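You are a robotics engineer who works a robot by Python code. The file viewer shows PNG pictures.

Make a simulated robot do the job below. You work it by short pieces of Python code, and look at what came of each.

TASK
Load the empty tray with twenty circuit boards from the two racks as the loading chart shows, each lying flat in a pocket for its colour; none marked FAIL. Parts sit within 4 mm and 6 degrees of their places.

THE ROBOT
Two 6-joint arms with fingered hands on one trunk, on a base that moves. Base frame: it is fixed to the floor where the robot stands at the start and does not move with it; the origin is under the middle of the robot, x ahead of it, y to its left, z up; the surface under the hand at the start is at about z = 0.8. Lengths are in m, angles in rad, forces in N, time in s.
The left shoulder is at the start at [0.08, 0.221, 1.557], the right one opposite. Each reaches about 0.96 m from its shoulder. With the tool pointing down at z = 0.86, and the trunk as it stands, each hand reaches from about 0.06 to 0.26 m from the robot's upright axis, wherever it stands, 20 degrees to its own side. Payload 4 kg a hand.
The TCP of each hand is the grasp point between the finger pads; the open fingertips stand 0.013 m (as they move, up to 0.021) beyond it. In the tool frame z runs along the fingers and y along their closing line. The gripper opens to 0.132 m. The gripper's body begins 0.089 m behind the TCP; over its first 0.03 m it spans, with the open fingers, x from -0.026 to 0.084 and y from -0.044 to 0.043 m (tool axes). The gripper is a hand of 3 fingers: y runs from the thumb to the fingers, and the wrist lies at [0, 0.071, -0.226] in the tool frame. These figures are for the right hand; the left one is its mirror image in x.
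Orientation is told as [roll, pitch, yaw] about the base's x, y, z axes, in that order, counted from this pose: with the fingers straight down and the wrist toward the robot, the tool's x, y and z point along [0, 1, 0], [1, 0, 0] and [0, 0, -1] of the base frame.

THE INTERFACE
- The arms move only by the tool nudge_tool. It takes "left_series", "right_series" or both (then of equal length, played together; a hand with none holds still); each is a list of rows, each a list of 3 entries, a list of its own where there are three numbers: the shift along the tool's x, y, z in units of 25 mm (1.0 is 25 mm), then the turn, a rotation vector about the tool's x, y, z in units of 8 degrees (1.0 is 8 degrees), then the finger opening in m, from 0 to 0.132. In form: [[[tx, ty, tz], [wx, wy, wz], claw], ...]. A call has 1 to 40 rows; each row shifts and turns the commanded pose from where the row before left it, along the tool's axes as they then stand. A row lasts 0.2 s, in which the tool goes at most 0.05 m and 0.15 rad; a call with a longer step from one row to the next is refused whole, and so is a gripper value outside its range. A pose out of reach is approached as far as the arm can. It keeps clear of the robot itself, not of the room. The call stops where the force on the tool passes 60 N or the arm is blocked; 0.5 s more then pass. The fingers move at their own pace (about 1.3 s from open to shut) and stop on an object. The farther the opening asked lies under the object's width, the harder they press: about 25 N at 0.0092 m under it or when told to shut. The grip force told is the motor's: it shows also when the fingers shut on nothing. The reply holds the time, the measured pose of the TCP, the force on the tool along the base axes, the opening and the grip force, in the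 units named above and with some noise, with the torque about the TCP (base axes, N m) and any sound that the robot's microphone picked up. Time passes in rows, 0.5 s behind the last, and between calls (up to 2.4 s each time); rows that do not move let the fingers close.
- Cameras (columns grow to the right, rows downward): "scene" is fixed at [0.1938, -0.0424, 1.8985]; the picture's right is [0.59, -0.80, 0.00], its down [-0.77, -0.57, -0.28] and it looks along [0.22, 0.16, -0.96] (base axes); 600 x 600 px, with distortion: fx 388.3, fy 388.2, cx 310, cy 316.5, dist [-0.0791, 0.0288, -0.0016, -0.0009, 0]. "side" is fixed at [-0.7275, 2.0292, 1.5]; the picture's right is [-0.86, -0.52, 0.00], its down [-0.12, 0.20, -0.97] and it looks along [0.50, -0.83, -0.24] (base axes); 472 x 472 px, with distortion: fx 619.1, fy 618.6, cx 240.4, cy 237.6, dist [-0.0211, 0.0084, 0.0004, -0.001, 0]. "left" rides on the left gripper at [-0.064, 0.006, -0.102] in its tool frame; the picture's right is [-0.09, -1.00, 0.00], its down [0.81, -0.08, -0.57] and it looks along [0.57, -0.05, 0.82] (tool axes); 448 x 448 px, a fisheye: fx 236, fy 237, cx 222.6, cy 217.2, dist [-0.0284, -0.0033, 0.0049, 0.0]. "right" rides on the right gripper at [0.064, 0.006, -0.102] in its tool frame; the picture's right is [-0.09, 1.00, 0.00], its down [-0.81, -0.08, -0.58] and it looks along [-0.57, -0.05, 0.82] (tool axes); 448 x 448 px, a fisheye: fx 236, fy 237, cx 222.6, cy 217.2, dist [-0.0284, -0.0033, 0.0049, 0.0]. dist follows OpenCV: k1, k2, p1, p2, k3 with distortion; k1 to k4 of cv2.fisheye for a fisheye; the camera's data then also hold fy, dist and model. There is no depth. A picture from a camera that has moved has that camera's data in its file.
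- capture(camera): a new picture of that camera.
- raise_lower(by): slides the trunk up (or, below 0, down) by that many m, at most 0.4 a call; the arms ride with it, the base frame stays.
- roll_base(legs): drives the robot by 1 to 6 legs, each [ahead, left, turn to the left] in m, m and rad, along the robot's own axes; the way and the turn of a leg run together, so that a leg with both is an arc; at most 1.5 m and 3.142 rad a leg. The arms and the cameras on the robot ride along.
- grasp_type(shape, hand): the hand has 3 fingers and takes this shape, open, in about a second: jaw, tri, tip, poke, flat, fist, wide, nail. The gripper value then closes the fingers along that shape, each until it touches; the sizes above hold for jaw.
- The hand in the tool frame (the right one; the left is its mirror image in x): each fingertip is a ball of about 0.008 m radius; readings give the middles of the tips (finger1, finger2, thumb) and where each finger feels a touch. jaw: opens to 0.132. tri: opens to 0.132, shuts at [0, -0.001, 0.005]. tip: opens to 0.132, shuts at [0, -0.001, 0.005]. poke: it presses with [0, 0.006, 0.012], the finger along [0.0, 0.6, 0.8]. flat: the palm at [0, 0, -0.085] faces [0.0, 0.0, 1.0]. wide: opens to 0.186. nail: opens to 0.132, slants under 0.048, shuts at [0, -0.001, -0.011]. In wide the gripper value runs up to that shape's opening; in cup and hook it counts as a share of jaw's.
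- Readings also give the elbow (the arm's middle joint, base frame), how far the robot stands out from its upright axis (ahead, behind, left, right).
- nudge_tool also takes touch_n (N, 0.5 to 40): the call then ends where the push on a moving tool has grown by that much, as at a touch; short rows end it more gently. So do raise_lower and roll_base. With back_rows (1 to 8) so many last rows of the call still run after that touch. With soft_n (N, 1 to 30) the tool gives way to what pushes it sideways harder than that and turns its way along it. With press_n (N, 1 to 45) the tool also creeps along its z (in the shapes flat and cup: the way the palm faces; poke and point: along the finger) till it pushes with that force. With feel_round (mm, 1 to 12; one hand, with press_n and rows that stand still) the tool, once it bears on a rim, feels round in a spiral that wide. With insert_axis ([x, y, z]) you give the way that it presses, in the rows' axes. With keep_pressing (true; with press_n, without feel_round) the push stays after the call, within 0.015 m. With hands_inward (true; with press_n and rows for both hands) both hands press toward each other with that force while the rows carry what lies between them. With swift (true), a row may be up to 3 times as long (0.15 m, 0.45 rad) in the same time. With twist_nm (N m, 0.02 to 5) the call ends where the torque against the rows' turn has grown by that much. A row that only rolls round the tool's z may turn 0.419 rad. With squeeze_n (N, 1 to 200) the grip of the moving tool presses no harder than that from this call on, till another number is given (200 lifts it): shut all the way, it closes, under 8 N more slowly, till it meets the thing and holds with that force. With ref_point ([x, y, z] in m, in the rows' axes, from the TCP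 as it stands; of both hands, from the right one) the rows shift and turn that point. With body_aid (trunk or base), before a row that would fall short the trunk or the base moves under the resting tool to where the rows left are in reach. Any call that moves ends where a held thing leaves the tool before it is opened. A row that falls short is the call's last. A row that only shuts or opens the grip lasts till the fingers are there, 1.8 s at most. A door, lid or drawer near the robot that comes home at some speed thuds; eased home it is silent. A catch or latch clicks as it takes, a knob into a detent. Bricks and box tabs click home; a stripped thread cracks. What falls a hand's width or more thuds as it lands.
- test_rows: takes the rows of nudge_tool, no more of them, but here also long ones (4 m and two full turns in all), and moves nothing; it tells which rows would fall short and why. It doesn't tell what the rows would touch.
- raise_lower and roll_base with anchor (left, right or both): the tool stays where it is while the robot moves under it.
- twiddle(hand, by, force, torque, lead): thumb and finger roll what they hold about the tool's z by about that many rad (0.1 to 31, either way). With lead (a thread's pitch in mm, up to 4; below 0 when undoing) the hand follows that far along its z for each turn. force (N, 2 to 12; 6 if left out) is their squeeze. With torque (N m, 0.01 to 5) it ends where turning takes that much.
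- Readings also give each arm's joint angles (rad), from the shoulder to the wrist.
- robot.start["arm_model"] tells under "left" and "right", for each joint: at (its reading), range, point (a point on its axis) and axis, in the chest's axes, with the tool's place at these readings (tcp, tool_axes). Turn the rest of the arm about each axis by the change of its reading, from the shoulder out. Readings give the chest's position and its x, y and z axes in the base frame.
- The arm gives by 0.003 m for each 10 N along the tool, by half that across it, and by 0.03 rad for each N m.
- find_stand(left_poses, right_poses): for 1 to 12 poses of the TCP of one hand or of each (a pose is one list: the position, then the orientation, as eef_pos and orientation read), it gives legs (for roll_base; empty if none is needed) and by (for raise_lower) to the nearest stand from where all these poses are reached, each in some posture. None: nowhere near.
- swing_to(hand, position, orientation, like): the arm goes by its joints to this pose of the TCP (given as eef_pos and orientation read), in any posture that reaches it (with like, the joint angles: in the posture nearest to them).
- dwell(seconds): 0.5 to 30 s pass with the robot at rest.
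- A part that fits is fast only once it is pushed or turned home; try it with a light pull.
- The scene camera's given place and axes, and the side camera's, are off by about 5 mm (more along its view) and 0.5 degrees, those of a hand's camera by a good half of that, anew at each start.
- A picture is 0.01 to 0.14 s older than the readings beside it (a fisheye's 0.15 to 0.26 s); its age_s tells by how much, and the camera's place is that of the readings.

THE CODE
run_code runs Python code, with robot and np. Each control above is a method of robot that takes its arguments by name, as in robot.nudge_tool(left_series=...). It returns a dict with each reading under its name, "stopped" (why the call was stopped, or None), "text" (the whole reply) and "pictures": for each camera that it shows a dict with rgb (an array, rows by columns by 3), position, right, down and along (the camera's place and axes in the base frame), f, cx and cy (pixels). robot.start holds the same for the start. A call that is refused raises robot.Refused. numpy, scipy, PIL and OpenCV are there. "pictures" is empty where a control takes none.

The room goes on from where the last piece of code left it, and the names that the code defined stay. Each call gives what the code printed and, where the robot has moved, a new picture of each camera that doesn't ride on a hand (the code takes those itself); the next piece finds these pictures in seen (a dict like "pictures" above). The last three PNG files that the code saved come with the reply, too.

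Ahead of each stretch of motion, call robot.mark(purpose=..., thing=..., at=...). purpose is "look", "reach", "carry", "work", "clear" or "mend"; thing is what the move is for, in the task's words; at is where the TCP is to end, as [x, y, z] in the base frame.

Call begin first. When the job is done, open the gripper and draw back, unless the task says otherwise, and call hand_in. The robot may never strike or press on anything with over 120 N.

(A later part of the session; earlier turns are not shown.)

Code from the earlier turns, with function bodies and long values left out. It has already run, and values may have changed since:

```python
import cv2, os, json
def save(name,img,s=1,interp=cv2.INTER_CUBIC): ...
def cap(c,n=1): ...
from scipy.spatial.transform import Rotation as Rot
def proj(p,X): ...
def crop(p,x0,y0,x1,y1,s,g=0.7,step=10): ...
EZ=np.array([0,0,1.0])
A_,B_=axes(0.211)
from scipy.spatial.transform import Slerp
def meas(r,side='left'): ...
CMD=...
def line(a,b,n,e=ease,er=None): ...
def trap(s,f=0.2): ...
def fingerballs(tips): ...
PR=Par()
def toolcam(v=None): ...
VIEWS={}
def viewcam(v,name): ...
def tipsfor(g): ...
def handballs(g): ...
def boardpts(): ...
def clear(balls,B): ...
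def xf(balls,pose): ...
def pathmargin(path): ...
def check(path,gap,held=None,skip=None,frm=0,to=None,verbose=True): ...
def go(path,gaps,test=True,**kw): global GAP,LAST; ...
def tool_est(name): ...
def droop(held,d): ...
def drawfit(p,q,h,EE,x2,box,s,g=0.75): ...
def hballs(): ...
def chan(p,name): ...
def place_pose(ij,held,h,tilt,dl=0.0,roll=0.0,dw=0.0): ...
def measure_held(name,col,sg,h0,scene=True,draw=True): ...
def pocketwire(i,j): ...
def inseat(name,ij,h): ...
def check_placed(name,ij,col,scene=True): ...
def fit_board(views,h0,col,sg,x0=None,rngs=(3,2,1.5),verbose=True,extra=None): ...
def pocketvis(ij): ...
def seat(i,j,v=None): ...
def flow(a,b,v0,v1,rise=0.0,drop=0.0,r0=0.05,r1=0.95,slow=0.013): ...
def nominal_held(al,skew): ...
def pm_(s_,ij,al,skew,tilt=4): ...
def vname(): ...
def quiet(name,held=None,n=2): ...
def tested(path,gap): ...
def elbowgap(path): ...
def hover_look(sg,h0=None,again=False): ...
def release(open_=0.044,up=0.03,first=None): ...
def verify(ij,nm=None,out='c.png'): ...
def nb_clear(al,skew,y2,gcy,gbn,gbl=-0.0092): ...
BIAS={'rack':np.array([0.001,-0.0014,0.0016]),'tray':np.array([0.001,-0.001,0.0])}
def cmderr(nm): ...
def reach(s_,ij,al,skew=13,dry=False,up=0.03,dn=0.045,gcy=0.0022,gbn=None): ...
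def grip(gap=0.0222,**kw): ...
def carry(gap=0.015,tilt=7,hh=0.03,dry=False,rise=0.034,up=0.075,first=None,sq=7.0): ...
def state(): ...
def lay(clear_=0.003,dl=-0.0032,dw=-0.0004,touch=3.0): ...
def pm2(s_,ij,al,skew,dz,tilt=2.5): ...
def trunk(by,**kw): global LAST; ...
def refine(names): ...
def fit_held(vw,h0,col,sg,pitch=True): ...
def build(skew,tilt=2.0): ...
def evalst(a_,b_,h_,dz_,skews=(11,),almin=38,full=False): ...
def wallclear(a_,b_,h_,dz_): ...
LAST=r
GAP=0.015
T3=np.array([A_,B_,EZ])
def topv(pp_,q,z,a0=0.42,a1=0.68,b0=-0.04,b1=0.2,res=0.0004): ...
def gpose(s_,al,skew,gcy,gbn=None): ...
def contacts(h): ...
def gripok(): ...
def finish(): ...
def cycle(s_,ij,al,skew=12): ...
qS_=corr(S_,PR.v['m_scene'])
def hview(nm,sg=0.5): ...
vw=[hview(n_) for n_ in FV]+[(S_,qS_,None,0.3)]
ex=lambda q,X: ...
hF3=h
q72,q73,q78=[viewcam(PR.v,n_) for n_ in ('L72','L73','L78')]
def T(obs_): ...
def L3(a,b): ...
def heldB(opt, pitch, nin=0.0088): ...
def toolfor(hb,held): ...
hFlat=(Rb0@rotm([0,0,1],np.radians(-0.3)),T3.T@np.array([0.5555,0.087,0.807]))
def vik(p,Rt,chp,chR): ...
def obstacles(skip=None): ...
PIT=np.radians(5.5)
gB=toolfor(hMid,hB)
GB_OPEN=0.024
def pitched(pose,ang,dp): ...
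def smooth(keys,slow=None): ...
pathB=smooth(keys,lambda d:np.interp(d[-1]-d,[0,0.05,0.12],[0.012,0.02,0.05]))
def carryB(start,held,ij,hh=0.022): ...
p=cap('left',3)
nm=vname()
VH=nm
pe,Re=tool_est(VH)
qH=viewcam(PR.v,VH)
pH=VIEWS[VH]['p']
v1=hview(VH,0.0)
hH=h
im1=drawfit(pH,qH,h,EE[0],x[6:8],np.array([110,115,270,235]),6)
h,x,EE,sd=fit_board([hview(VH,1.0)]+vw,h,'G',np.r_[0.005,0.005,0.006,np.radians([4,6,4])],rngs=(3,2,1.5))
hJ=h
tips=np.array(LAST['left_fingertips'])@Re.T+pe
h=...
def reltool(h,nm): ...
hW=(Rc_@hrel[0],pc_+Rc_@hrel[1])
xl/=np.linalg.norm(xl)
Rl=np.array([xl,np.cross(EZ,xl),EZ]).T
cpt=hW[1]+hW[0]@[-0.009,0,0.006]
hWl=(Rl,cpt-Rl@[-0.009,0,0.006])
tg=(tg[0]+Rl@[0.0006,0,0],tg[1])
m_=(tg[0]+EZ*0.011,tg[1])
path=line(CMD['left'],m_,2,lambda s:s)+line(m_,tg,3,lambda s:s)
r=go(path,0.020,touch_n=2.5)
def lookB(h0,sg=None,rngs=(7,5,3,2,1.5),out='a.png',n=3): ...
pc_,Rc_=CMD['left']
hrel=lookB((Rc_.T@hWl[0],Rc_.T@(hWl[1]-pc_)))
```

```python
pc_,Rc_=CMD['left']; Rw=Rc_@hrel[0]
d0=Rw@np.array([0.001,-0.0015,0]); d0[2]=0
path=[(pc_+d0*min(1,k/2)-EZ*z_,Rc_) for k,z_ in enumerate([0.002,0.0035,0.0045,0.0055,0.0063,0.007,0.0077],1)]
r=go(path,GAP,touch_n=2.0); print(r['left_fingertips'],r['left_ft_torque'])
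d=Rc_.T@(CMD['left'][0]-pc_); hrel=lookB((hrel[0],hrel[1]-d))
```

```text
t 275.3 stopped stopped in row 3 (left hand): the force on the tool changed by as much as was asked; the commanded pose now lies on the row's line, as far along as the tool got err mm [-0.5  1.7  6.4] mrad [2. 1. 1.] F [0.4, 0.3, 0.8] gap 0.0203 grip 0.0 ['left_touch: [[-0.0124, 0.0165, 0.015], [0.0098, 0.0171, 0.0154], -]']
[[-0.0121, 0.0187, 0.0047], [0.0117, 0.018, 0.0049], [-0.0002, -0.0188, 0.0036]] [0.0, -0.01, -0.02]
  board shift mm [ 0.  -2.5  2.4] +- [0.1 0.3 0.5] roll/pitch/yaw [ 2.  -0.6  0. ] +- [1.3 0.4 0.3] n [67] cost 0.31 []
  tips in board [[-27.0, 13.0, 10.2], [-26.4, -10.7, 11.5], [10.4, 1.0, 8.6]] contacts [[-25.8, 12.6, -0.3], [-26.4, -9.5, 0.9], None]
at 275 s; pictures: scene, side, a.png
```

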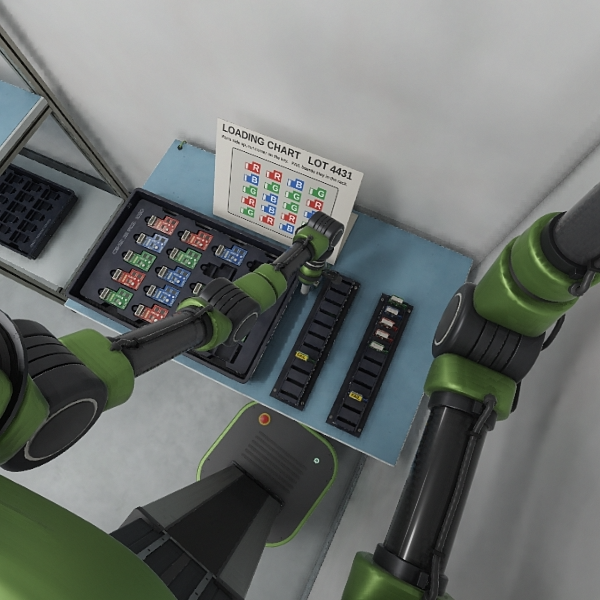

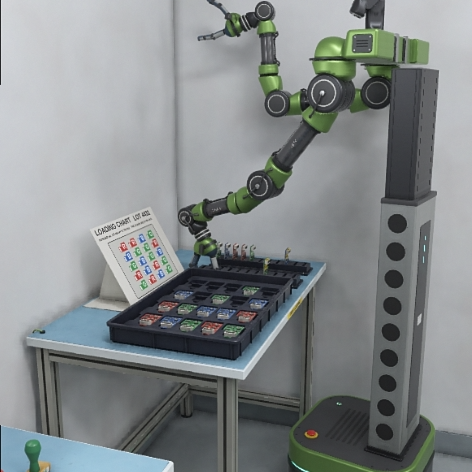

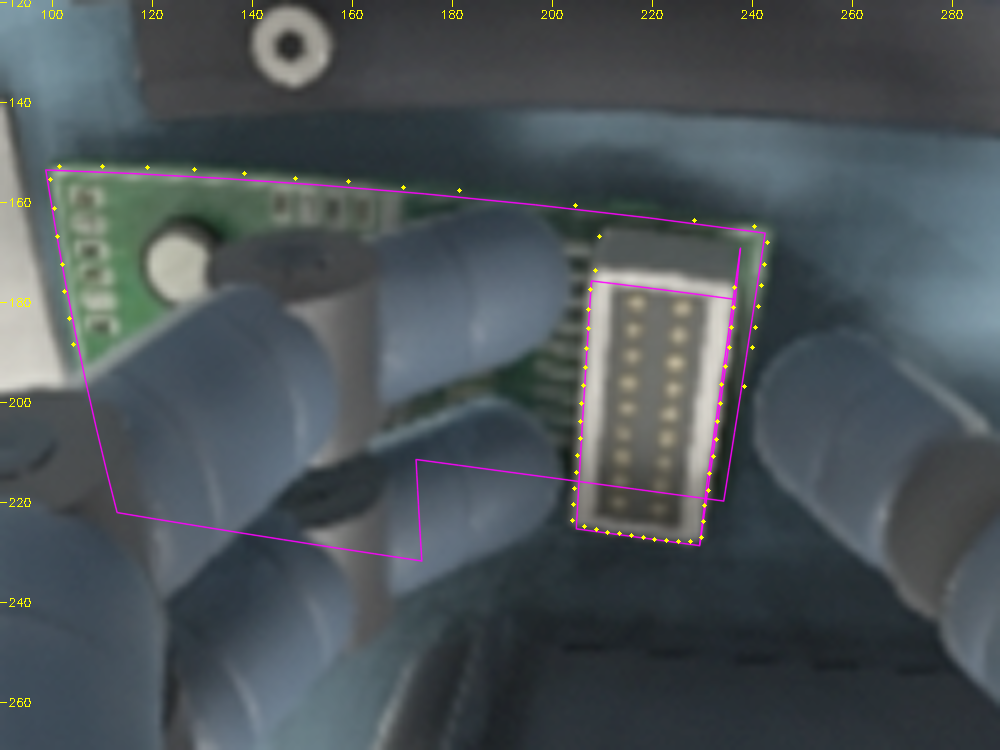

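```python
pc_,Rc_=CMD['left']; TOUCH_TIP=(pc_.copy(),Rc_.copy(),hrel)
up_=(pc_+EZ*0.025-B_*0.002,Rc_); path=line(CMD['left'],up_,3,lambda s:trap(s,0.3))
print(clear(xf(handballs(0.132),up_),obstacles())); print(pathmargin(path)[0])
dn=(pc_-EZ*0.02,Rc_); print(tested(path+line(up_,dn,3),0.02))
r=go(path,0.024); assert not r['stopped']
r=robot.grasp_type(shape='nail',hand='left'); LAST=r; GAP=0.132; print(r['stopped'],r['left_fingertips'],r['left_finger_gap'],r['left_contact_force'],r.get('left_touch'))
p=cap('left',2); save('c.png',crop(p,0,0,448,448,2,0.7))
```

```text
{'(1, 0)': np.float64(0.15114475658579773), '(1, 3)': np.float64(0.15887550450317356), '(0, 7)': np.float64(0.14299494105678023), '(1, 2)': np.float64(0.14885918063366937), '(1, 8)': np.float64(0.27725539305377483), '(1, 1)': np.float64(0.14624115607934451), '(1, 4)': np.float64(0.17532497543412112), 'rack': np.float64(0.030815386200997635), 'rim': np.float64(0.02272816716351534), 'insert': np.float64(0.03138111801065737), 'conn': np.float64(0.2046184986370702), 'chart': np.float64(0.007119645723973285), 'table': np.float64(0.020157230380639553), 'rimR': np.float64(0.015805629859178022), 'flange': np.float64(0.03064743294897075)}
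[0.1425 0.0891 0.062 ]
(True, 'every row is in reach')
t 276.4 stopped None err mm [-0.3 -1.4 -0.1] mrad [ 0. -1.  0.] F [-0.3, -0.1, 0.9] gap 0.0241 grip 0.2 []
None [[-0.0119, 0.0723, 0.0063], [0.0118, 0.0721, 0.0059], [0.0002, -0.0732, 0.0041]] 0.1313 [0.9, 0.2, -0.3] None
at 277 s; pictures: scene, side, c.png
```

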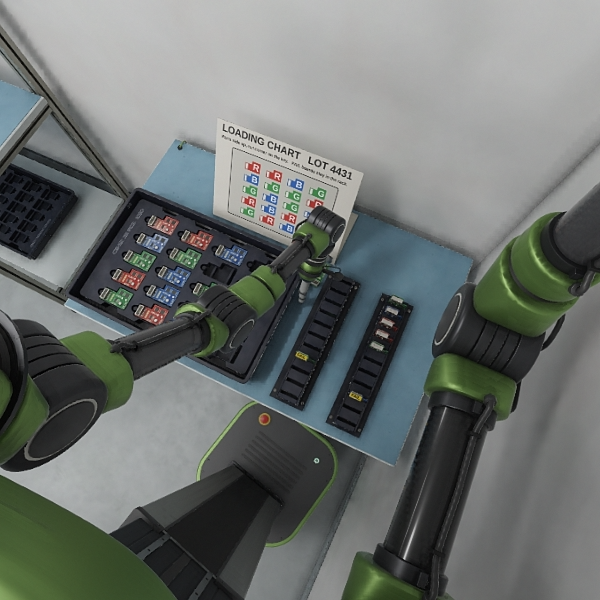

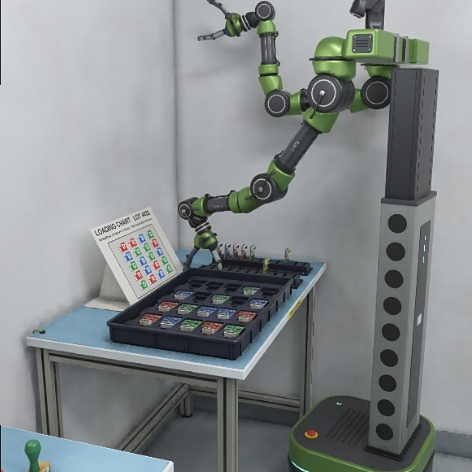

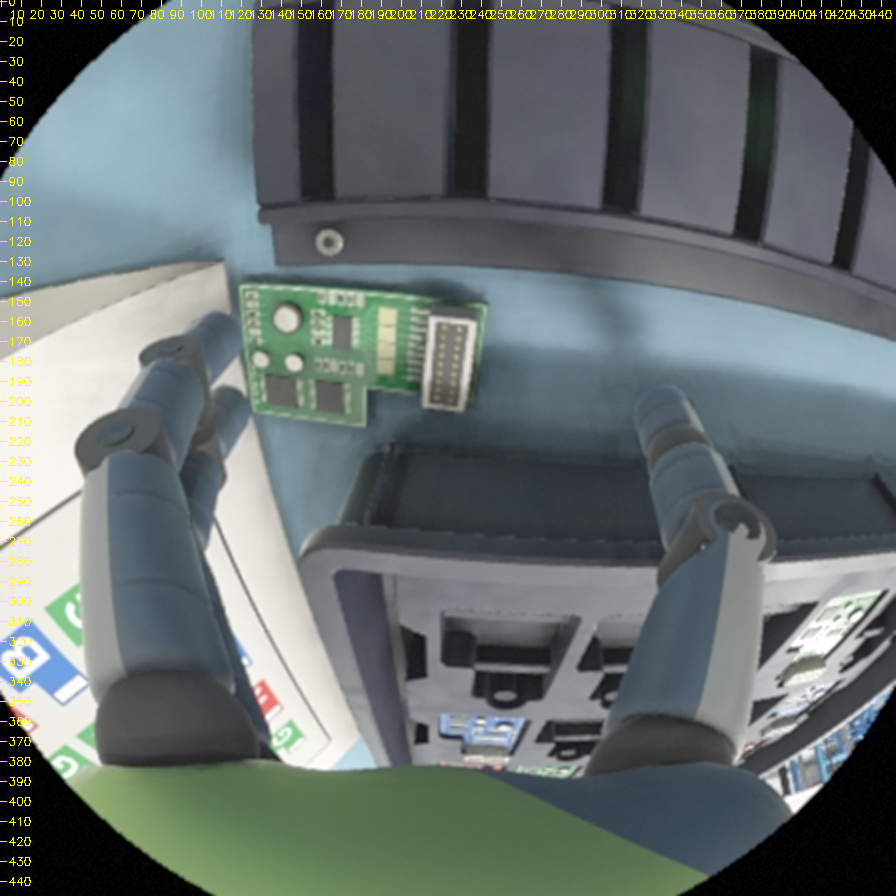

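```python
c0=CMD['left']; pc_,Rc_=c0
hrel=lookB((TOUCH_TIP[2][0],TOUCH_TIP[2][1]-Rc_.T@(pc_-TOUCH_TIP[0])),out='b.png')
Rw=Rc_@hrel[0]; mid_=(np.array([0,0,0.0])-hrel[1])@hrel[0]; print('TCP in board',mid_*1000)
d0=Rw@np.array([0,-mid_[1],0]); d0[2]=0
path=[(pc_+d0*u-EZ*0.012*u,Rc_) for u in (0,0.05,0.2,0.45,0.75,1.0)]
r=go(path,0.022); print(r['left_fingertips'])
hrel=lookB((hrel[0],hrel[1]-Rc_.T@(CMD['left'][0]-pc_))); p=cap('left',2); save('c.png',crop(p,0,0,448,448,2,0.7))
```

```text
board shift mm [-0.3  0.8 -0.4] +- [0.1 0.4 0.6] roll/pitch/yaw [-2.6  0.2  0.2] +- [0.5 0.4 0.2] n [100] cost 0.19 []
  tips in board [[-80.6, 14.7, 39.1], [-80.4, -9.0, 40.0], [64.5, 1.8, 28.8]] contacts None
TCP in board [-8.0582  2.5188 39.3074]
t 281.0 stopped None err mm [-1.8 -0.  -1.9] mrad [0. 0. 0.] F [0.4, 0.2, 0.2] gap 0.0215 grip 0.2 []
[[-0.0116, 0.019, -0.0099], [0.0118, 0.0185, -0.01], [0.0007, -0.0199, -0.0118]]
  board shift mm [-0.5 -0.7  0.5] +- [0.1 0.3 0.5] roll/pitch/yaw [ 0.6 -0.2  0.2] +- [1.2 0.4 0.3] n [68] cost 0.27 []
  tips in board [[-25.3, 12.8, 38.1], [-25.0, -10.6, 38.9], [13.5, 0.2, 36.9]] contacts None
at 281 s; pictures: scene, side, b.png, a.png, c.png
```

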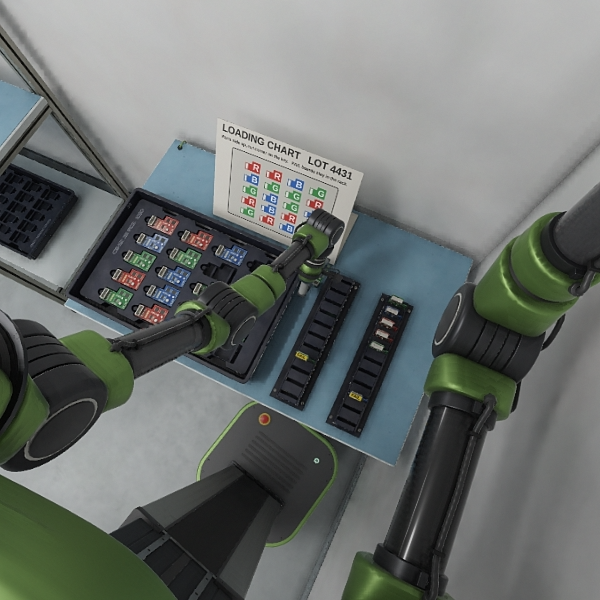

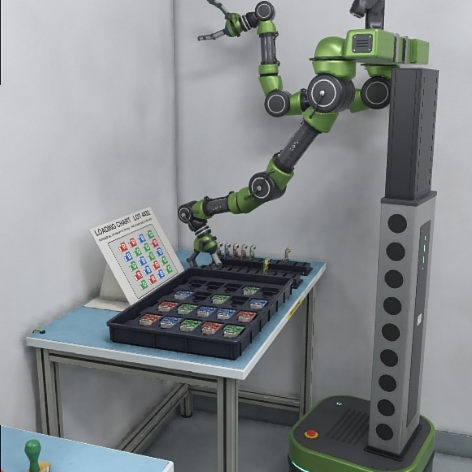

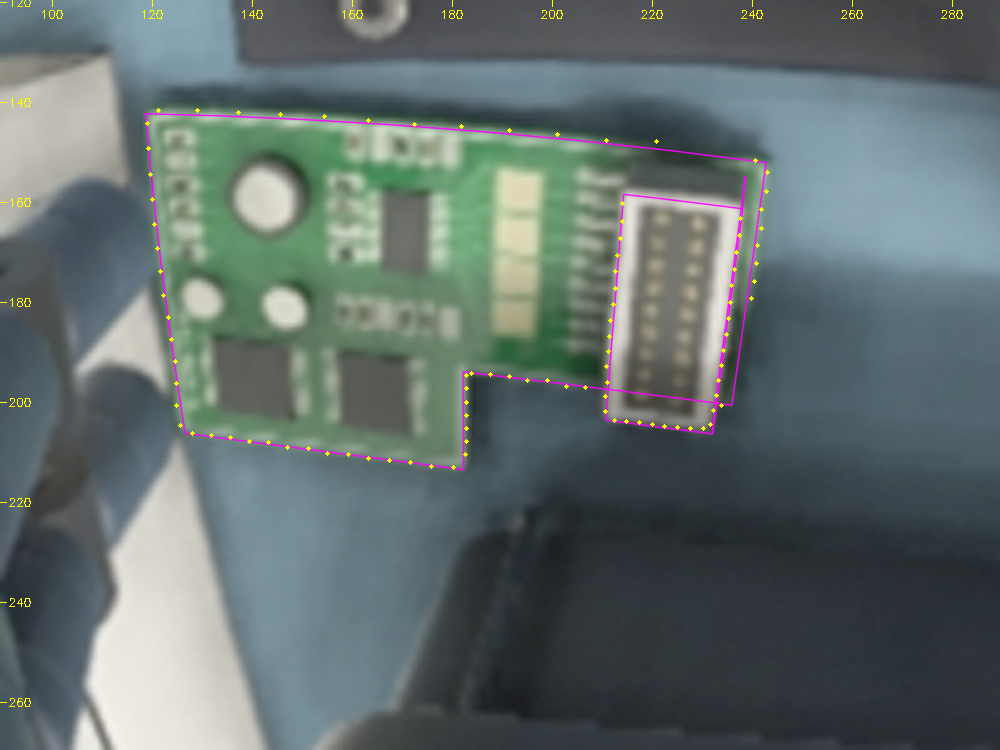

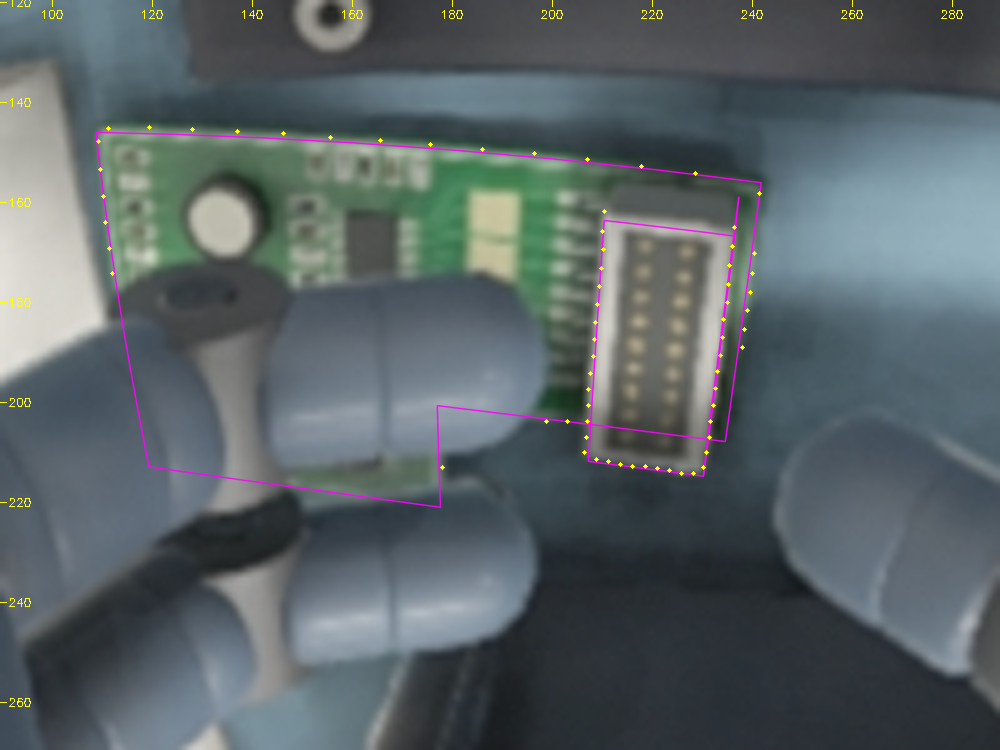

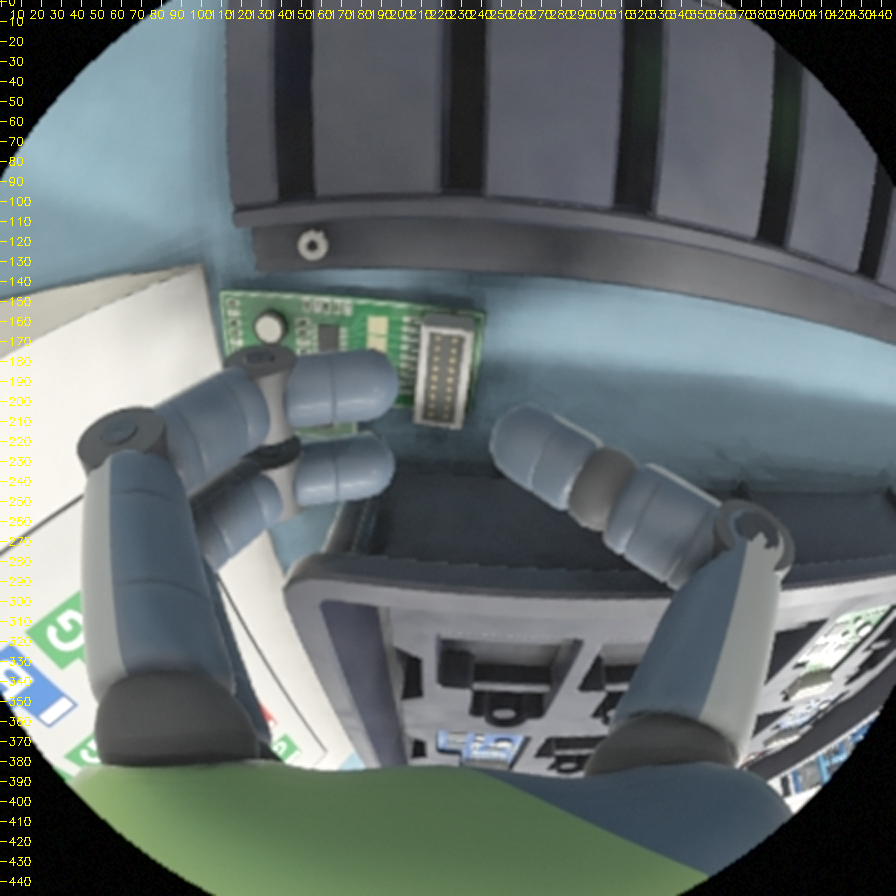

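```python
_fb0=fingerballs
def fingerballs(tips):
    if np.mean([t[2] for t in tips])>-0.004: return _fb0(tips)
    out=[]
    for k,t in enumerate(tips):
        t=np.array(t); sg=1 if k<2 else -1; y=abs(t[1])
        dip=[t[0],sg*(y+0.0225),t[2]-0.0125]; pip=[t[0],sg*(0.058+0.4*(y-0.019)),-0.054]; base=[t[0],sg*0.028,-0.092]
        for a,b,r0,r1 in ((t,dip,0.008,0.009),(dip,pip,0.0105,0.0115),(pip,base,0.012,0.012)):
            for u in np.linspace(0,1,8): out.append(np.r_[np.array(a)*(1-u)+np.array(b)*u,r0*(1-u)+r1*u])
    return np.array(out)
pc_,Rc_=CMD['left']; Rw=Rc_@hrel[0]
d0=Rw@np.array([-0.0017,-0.0007,0]); d0[2]=0
zs=[0.007,0.015,0.021,0.025,0.027,0.0282,0.0293,0.0303,0.0313,0.0323]
path=[(pc_+d0*min(1,k/2)-EZ*z_,Rc_) for k,z_ in enumerate(zs,1)]
print(pathmargin(path)[0].round(2),clear(xf(fingerballs(LAST['left_fingertips']),path[-1]),obstacles()[-2:]))
r=go(path,GAP,touch_n=2.0); print(r['left_fingertips'],r['left_ft_torque'])
d=Rc_.T@(CMD['left'][0]-pc_); hrel=lookB((hrel[0],hrel[1]-d))
```

```text
[0.15 0.19 0.23 0.26 0.25 0.23 0.21 0.2  0.18 0.17] {'rimR': np.float64(0.01024089485846212), 'flange': np.float64(0.00929720498776192)}
t 283.5 stopped stopped in row 9 (left hand): the force on the tool changed by as much as was asked; the commanded pose now lies on the row's line, as far along as the tool got err mm [ 0.7 -0.2  1.9] mrad [0. 0. 0.] F [-0.8, 0.1, 0.7] gap 0.0216 grip 0.0 []
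[[-0.0116, 0.019, -0.0099], [0.0118, 0.0185, -0.01], [0.0007, -0.0199, -0.0118]] [-0.01, 0.0, 0.0]
  board shift mm [ 0.1  0.4 -0.6] +- [0.1 0.3 0.4] roll/pitch/yaw [ 3.  -0.5 -0.2] +- [1.  0.4 0.2] n [69] cost 0.37 []
  tips in board [[-27.7, 11.0, 7.9], [-27.3, -12.3, 9.9], [11.1, -1.5, 7.0]] contacts None
at 284 s; pictures: scene, side, a.png
```

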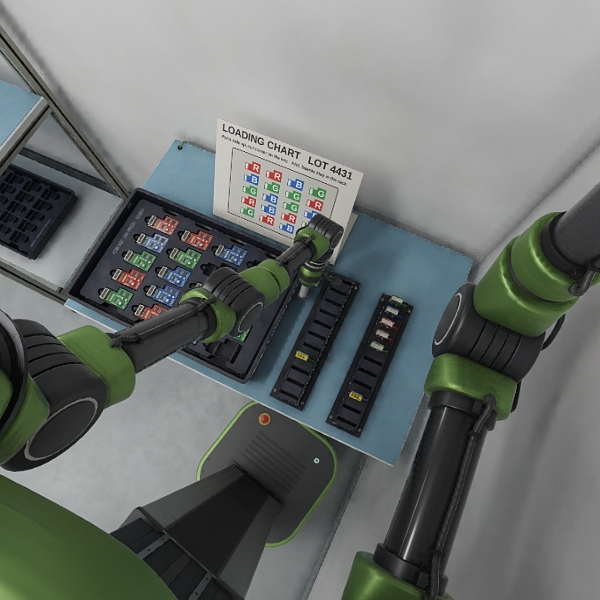

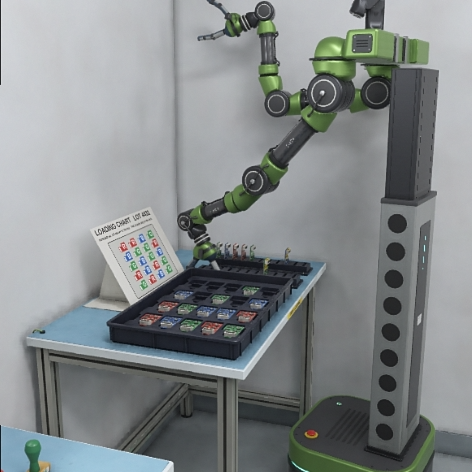

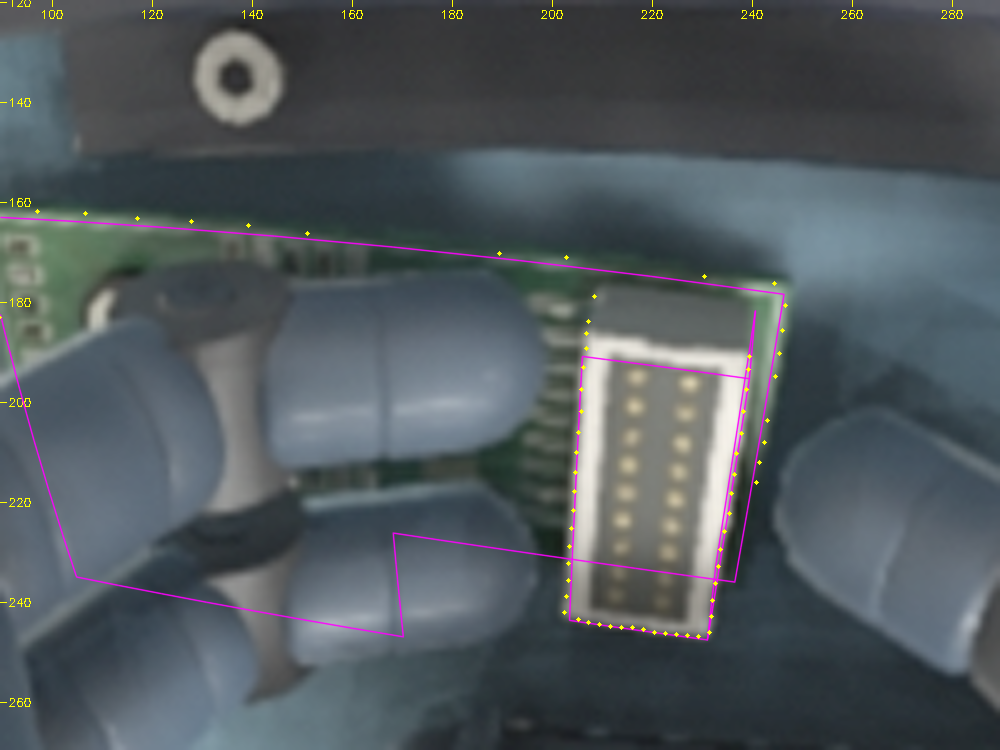

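```python
def levelled(h,Rc):
    Rw=Rc@h[0]; xl=Rw[:,0].copy(); xl[2]=0; xl/=np.linalg.norm(xl); Rl=Rc.T@np.array([xl,np.cross(EZ,xl),EZ]).T; k=np.array([-0.009,0,0.01])
    return Rl,h[1]+h[0]@k-Rl@k
hrel=lookB(levelled(hrel,meas(LAST)[1]),sg=np.r_[0.002,0.002,0.002,np.radians([0.3,0.3,2])],rngs=(5,4,3,2),n=5)
```

```text
board shift mm [-0.   0.7 -0.3] +- [0.1 0.3 0.3] roll/pitch/yaw [0.1 0.3 0.4] +- [0.3 0.2 0.2] n [63] cost 0.50 []
  tips in board [[-27.6, 10.6, 8.9], [-27.3, -12.8, 9.1], [11.2, -2.1, 7.4]] contacts None
at 284 s; pictures: a.png
```

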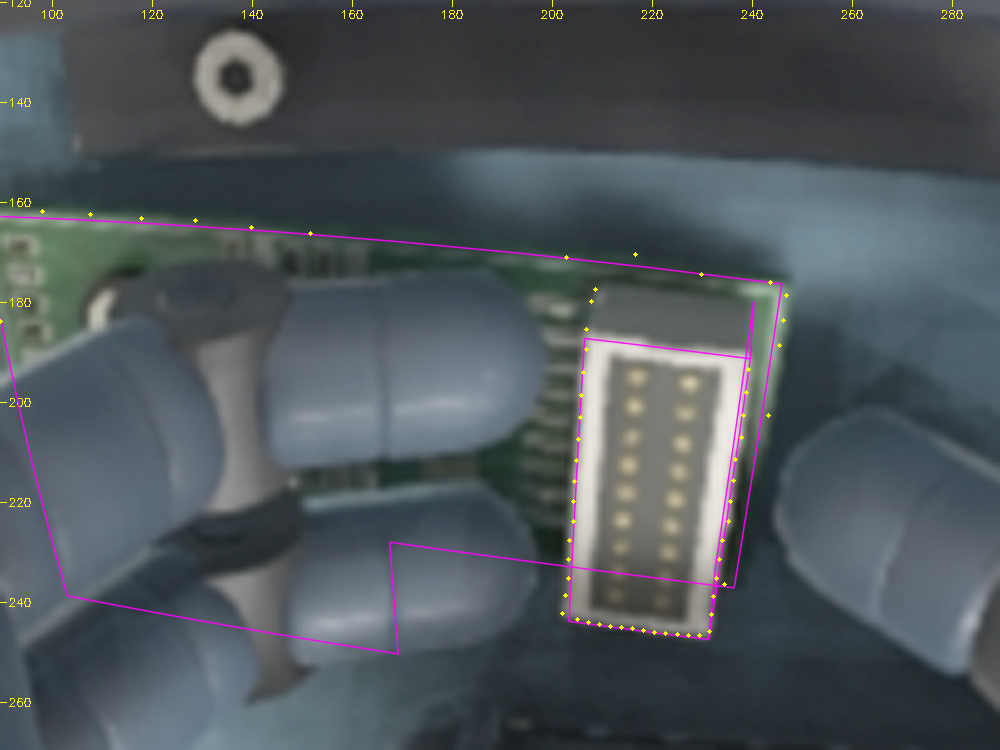

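```python
pc_,Rc_=CMD['left']; Rw=Rc_@hrel[0]; d0=Rw@np.array([0,0.0012,0]); d0[2]=0; tg=(pc_+d0,Rc_)
pm0=meas(LAST)[0]
r=go([tg,tg,tg,tg],[GAP,GAP,0.0,0.0],test=False,press_n=2.5,squeeze_n=7); print(r['text'].split('\n')[-1]); print(r['left_fingertips'],r['left_ft_torque'],(meas(r)[0]-pm0)*1000)
d=Rc_.T@(meas(r)[0]-pm0); hrel=lookB((hrel[0],hrel[1]-d),sg=np.r_[0.003,0.002,0.002,np.radians([1,2,2])],n=4)
```

```text
t 285.2 stopped None err mm [ 0.6  0.8 -1.1] mrad [0. 0. 0.] F [0.0, -0.8, 1.3] gap 0.011 grip 7.3 ['left_touch: [[-0.0121, 0.0069, -0.0099], [0.0114, 0.0064, -0.0101], [-0.0001, -0.0099, -0.0092]]']
chest axes: [[1.0, -0.0009, -0.0033], [0.0009, 1.0, -0.0003], [0.0033, 0.0003, 1.0]]
[[-0.0119, 0.011, -0.0109], [0.012, 0.0123, -0.0119], [0.0003, -0.0137, -0.0134]] [-0.01, 0.0, 0.01] [ 0.8 -0.4 -1.1]
  board shift mm [ 0.6 -0.7 -1.2] +- [0.1 0.3 0.4] roll/pitch/yaw [ 0.3  0.8 -0.3] +- [0.8 0.4 0.3] n [57] cost 0.36 []
  tips in board [[-21.0, 12.0, 9.1], [-22.3, -11.9, 10.4], [3.8, -0.3, 9.8]] contacts [[-17.0, 12.2, 7.8], [-16.5, -11.3, 8.1], [-0.3, 0.1, 5.9]]
at 285 s; pictures: scene, side, a.png
```

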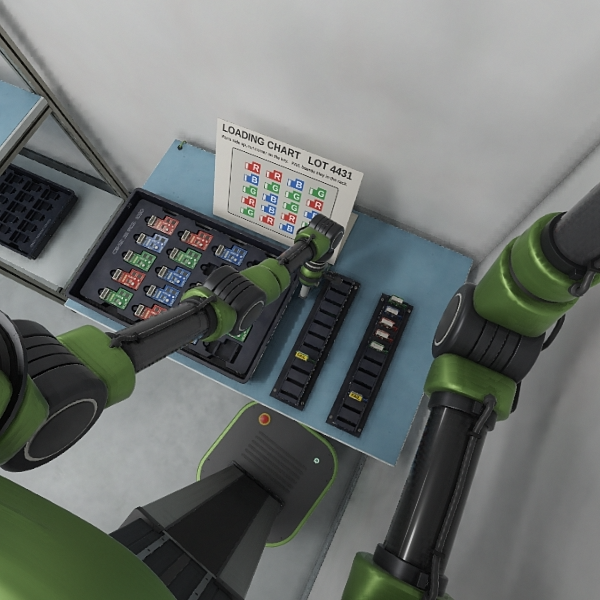

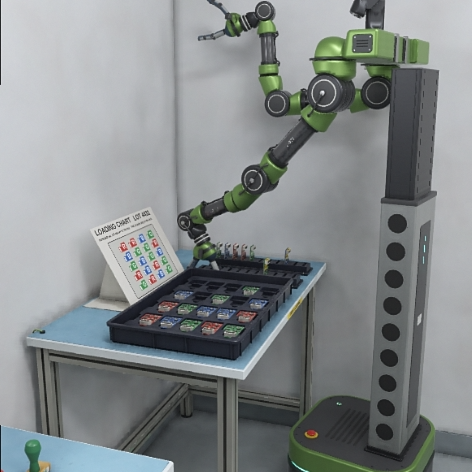

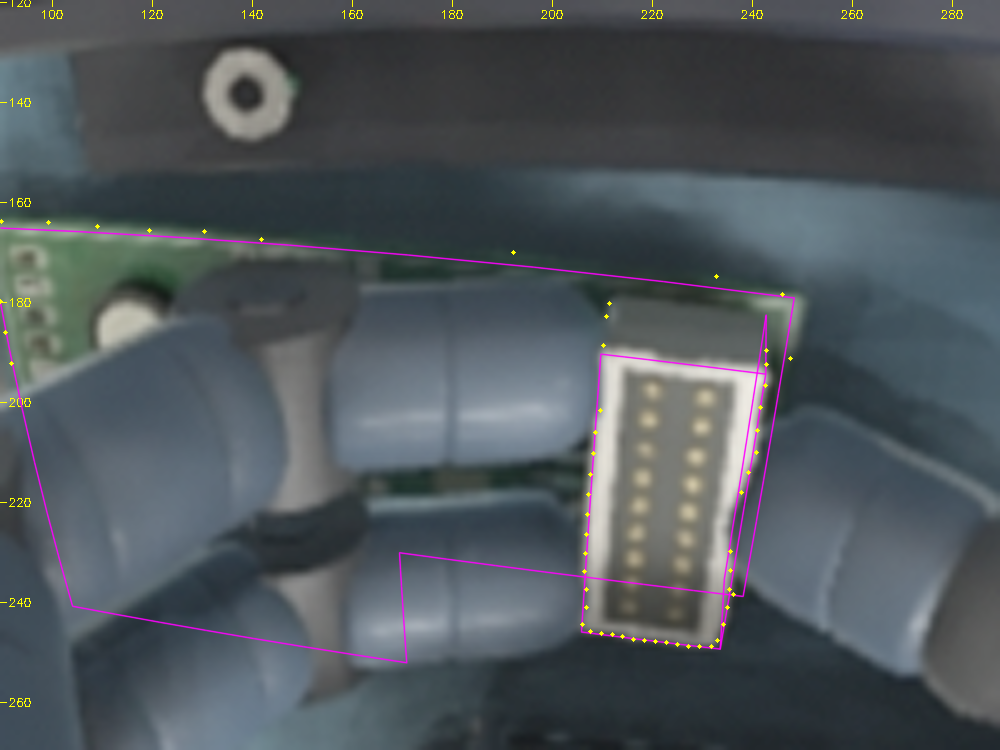

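```python
hrel0=hrel; CMD['left']=meas(LAST); pc_,Rc_=CMD['left']
Rs,ps=seat(1,2); robot.mark(purpose='carry',thing='green circuit board to its pocket (row 2, column 3 of the chart)',at=toolfor((Rs,ps+EZ*0.003),hrel)[0].tolist())
path=[(pc_+EZ*z_-A_*a_-B_*b_,Rc_) for z_,a_,b_ in ((0.003,0.0007,0),(0.008,0.002,0.001),(0.014,0.003,0.003))]
r=go(path,0.0); print(r['left_fingertips'],r['left_ft_torque'])
hrel=lookB(hrel0,sg=np.r_[0.002,0.002,0.002,np.radians([2,5,2])],n=4)
hrel1=hrel; print(np.degrees(Rot.from_matrix(hrel0[0].T@hrel[0]).as_rotvec()))
```

```text
t 286.4 stopped None err mm [-2.3 -0.2 -2. ] mrad [0. 0. 0.] F [-0.2, -0.2, -0.1] gap 0.0106 grip 6.8 ['left_touch: [[-0.0124, 0.0062, -0.0121], [0.0123, 0.0051, -0.0126], [0.0, -0.009, -0.0121]]']
[[-0.0119, 0.011, -0.0109], [0.012, 0.0123, -0.0119], [0.0003, -0.0137, -0.0134]] [-0.02, 0.03, 0.0]
  board shift mm [ 0.6 -0.1  0. ] +- [0.1 0.3 0.4] roll/pitch/yaw [0.2 1.1 0. ] +- [1.4 0.6 0.3] n [52] cost 0.40 []
  tips in board [[-21.6, 12.1, 8.8], [-23.0, -11.8, 10.1], [3.1, -0.2, 10.1]] contacts [[-16.8, 12.6, 9.7], [-15.7, -12.1, 10.4], [-1.6, 0.1, 9.0]]
[0.1801 1.1163 0.0271]
at 286 s; pictures: scene, side, a.png
```

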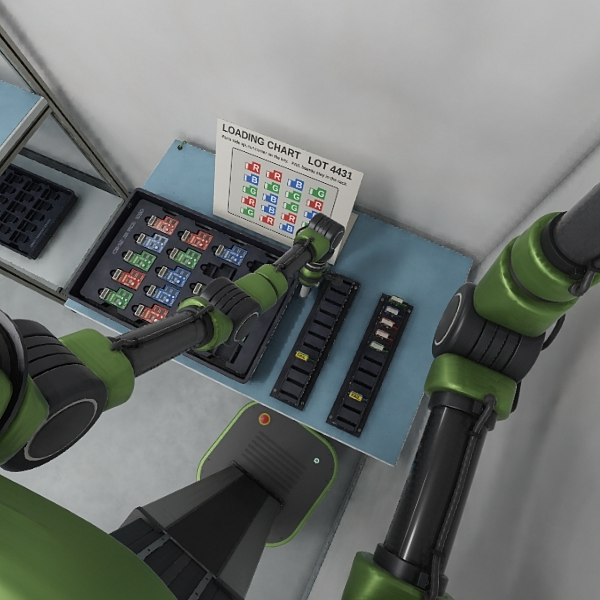

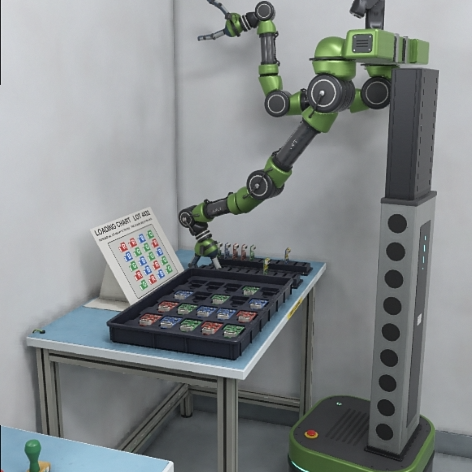

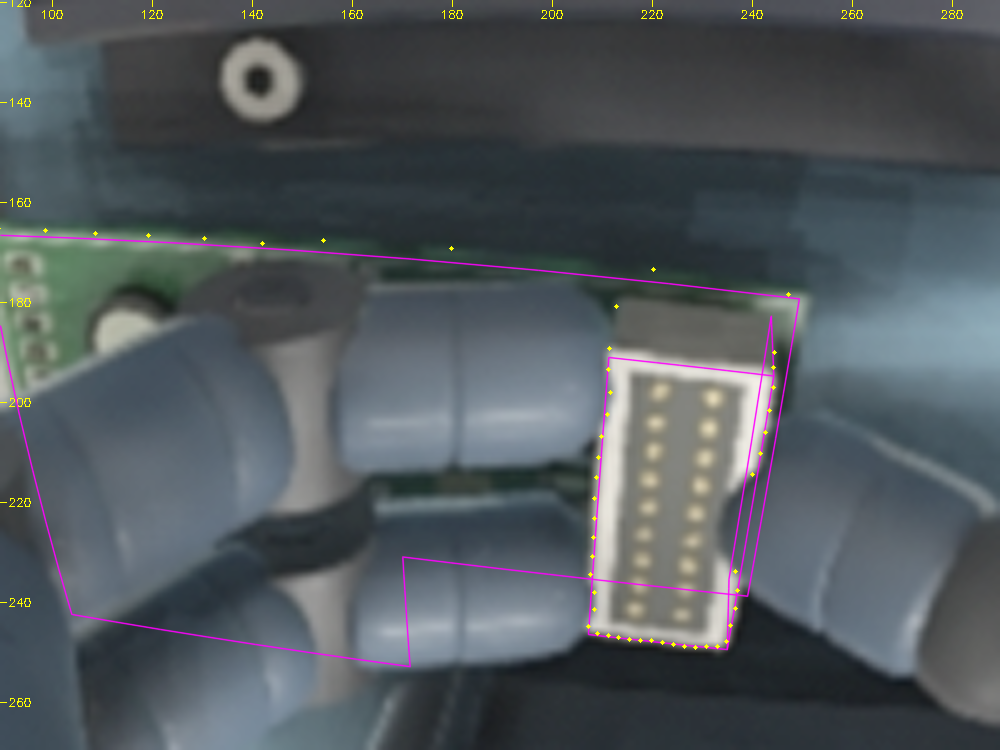

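```python
pA=cap('left',6); r=robot.dwell(seconds=1.5); LAST=r; print(r['time'],r['left_touch'],r['left_finger_gap'],r['left_gripper_force'],r['left_fingertips']); pB=cap('left',6)
def shift(a,b,box):
    x0,y0,x1,y1=box; f=lambda p:np.float32(p['rgbf'][y0:y1,x0:x1].mean(2)); W=np.eye(2,3,dtype=np.float32)
    cc,W=cv2.findTransformECC(f(a),f(b),W,cv2.MOTION_TRANSLATION,(3,100,1e-6),None,1); return W[:,2].round(3),round(cc,3)
print('connector',shift(pA,pB,(208,186,234,252)),'wide end',shift(pA,pB,(84,160,124,196)),'screw',shift(pA,pB,(125,120,160,150)))
save('a.png',np.concatenate([crop(pA,170,160,290,270,5),crop(pB,170,160,290,270,5)],1))
```

```text
287.9 [[-0.0113, 0.0058, -0.0122], [0.0124, 0.0047, -0.0122], [0.0002, -0.009, -0.0121]] 0.0105 7.3 [[-0.0119, 0.011, -0.0109], [0.012, 0.0123, -0.0119], [0.0003, -0.0137, -0.0134]]
connector (array([ 0.01, -0.03], dtype=float32), 0.999) wide end (array([0.061, 0.009], dtype=float32), 0.998) screw (array([ 0.351, -1.224], dtype=float32), 0.988)
at 288 s; pictures: scene, side, a.png
```

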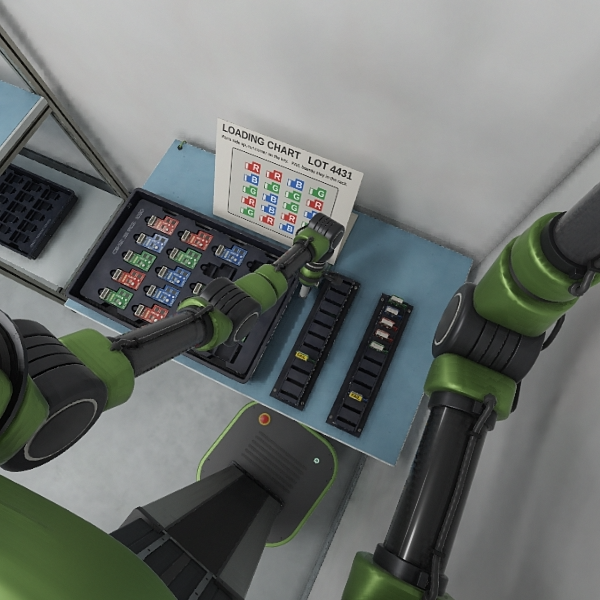

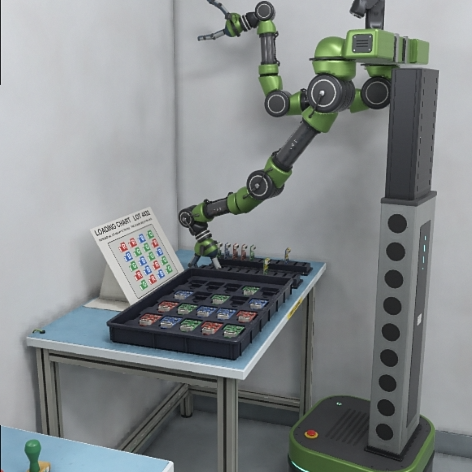

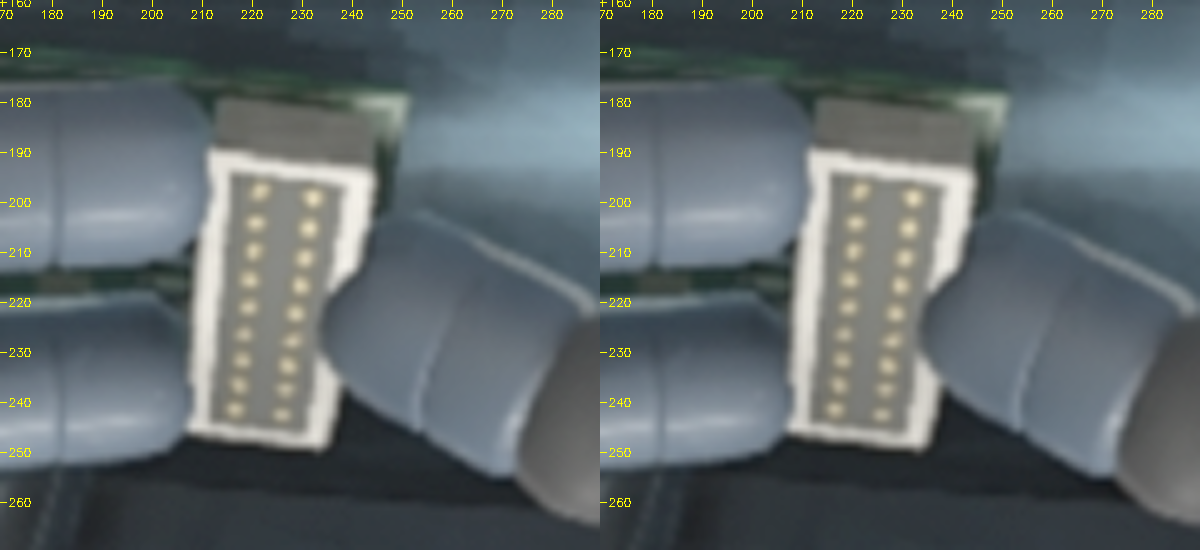

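```python
_tf0=tipsfor
def tipsfor(g):
    if LAST['left_shape']!='nail': return _tf0(g)
    y=g/2+0.008; return [[-0.0118,y,-0.0105],[0.0116,y,-0.0105],[0,-y-0.001,-0.012]]
held=hrel; ij=(1,2); start=CMD['left']
Rs,ps=seat(*ij); hvp=toolfor((Rs,ps+EZ*0.02),held); hvp=(hvp[0]-BIAS['tray'],hvp[1])
k1=pitched(start,np.radians(8),EZ*0.026-A_*0.012-B_*0.007); k2=pitched(start,np.radians(20),EZ*0.062-A_*0.035-B_*0.004)
sl=Slerp([0,1],Rot.from_matrix([k2[1],hvp[1]])); keys=[start,k1,k2]
for u,v,z_ in ((0.14,0.15,0.887),(0.48,0.55,0.888),(0.86,0.9,0.872)):
    p_=k2[0]*(1-u)+hvp[0]*u; p_[2]=z_; keys.append((p_,sl(v).as_matrix()))
keys.append(hvp)
pathC=smooth(keys,lambda d:np.interp(np.minimum(d,d[-1]-d),[0,0.03,0.1],[0.01,0.016,0.025]))
check(pathC,0.011,held); check(pathC,0.011,held,frm=2); check(pathC,0.011,droop(held,np.radians(5)),frm=3); print(pathmargin(pathC)[0].round(2),elbowgap(pathC),tested(pathC,0.0))
for ps_ in [start]+pathC:
    o=clear(xf(xf(boardpts(),(held[1],held[0])),ps_),obstacles()); k=min(o,key=o.get); print((T3@ps_[0]).round(3),k,round(o[k]*1000,1),end=' | ')
```

```text
rows 23 margin 0.02 hand [('flange', 12.7), ('table', 13.2), ('rimR', 14.2)] board [('rimR', 0.2), ('chart', 2.3), ('rim', 6.9)] arm [('chart', 84.8)] right arm 0.280
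rows 23 margin 0.02 hand [('insert', 15.1), ('rack', 17.0), ('rimR', 18.5)] board [('rimR', 4.4), ('rim', 11.2), ('insert', 14.4)] arm [('chart', 84.8)] right arm 0.280
rows 23 margin 0.02 hand [('insert', 15.1), ('rack', 19.7), ('rimR', 21.1)] board [('rimR', 6.2), ('insert', 8.0), ('rim', 13.1)] arm [('chart', 84.8)] right arm 0.280
[0.18 0.14 0.11 0.09 0.09 0.11 0.05 0.03 0.02 0.02 0.04 0.06 0.1  0.15 0.22 0.29 0.36 0.43 0.49 0.55 0.59 0.62 0.63] 0.2684559296546781 (True, 'every row is in reach')
[0.561 0.085 0.814] rimR -0.1 | [0.56  0.084 0.816] rimR 0.7 | [0.557 0.082 0.823] rimR 3.4 | [0.552 0.079 0.835] rimR 6.5 | [0.544 0.079 0.848] rimR 6.6 | [0.536 0.08  0.864] rimR 13.7 | [0.524 0.082 0.878] rimR 22.1 | [0.519 0.101 0.884] rimR 21.5 | [0.516 0.124 0.887] rimR 23.3 | [0.512 0.144 0.887] rimR 23.3 | [0.507 0.163 0.888] rim 27.9 | [0.503 0.181 0.888] rim 35.8 | [0.498 0.201 0.888] rim 40.0 | [0.494 0.222 0.888] rim 42.6 | [0.489 0.244 0.887] insert 49.2 | [0.483 0.267 0.885] insert 47.4 | [0.478 0.29  0.881] insert 44.5 | [0.473 0.311 0.877] insert 41.0 | [0.469 0.33  0.873] insert 37.4 | [0.465 0.346 0.868] insert 32.7 | [0.462 0.358 0.861] insert 26.0 | [0.46  0.369 0.855] insert 19.7 | [0.459 0.375 0.851] insert 15.6 | [0.458 0.377 0.849] insert 14.4 |
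at 288 s; pictures: scene, side
```

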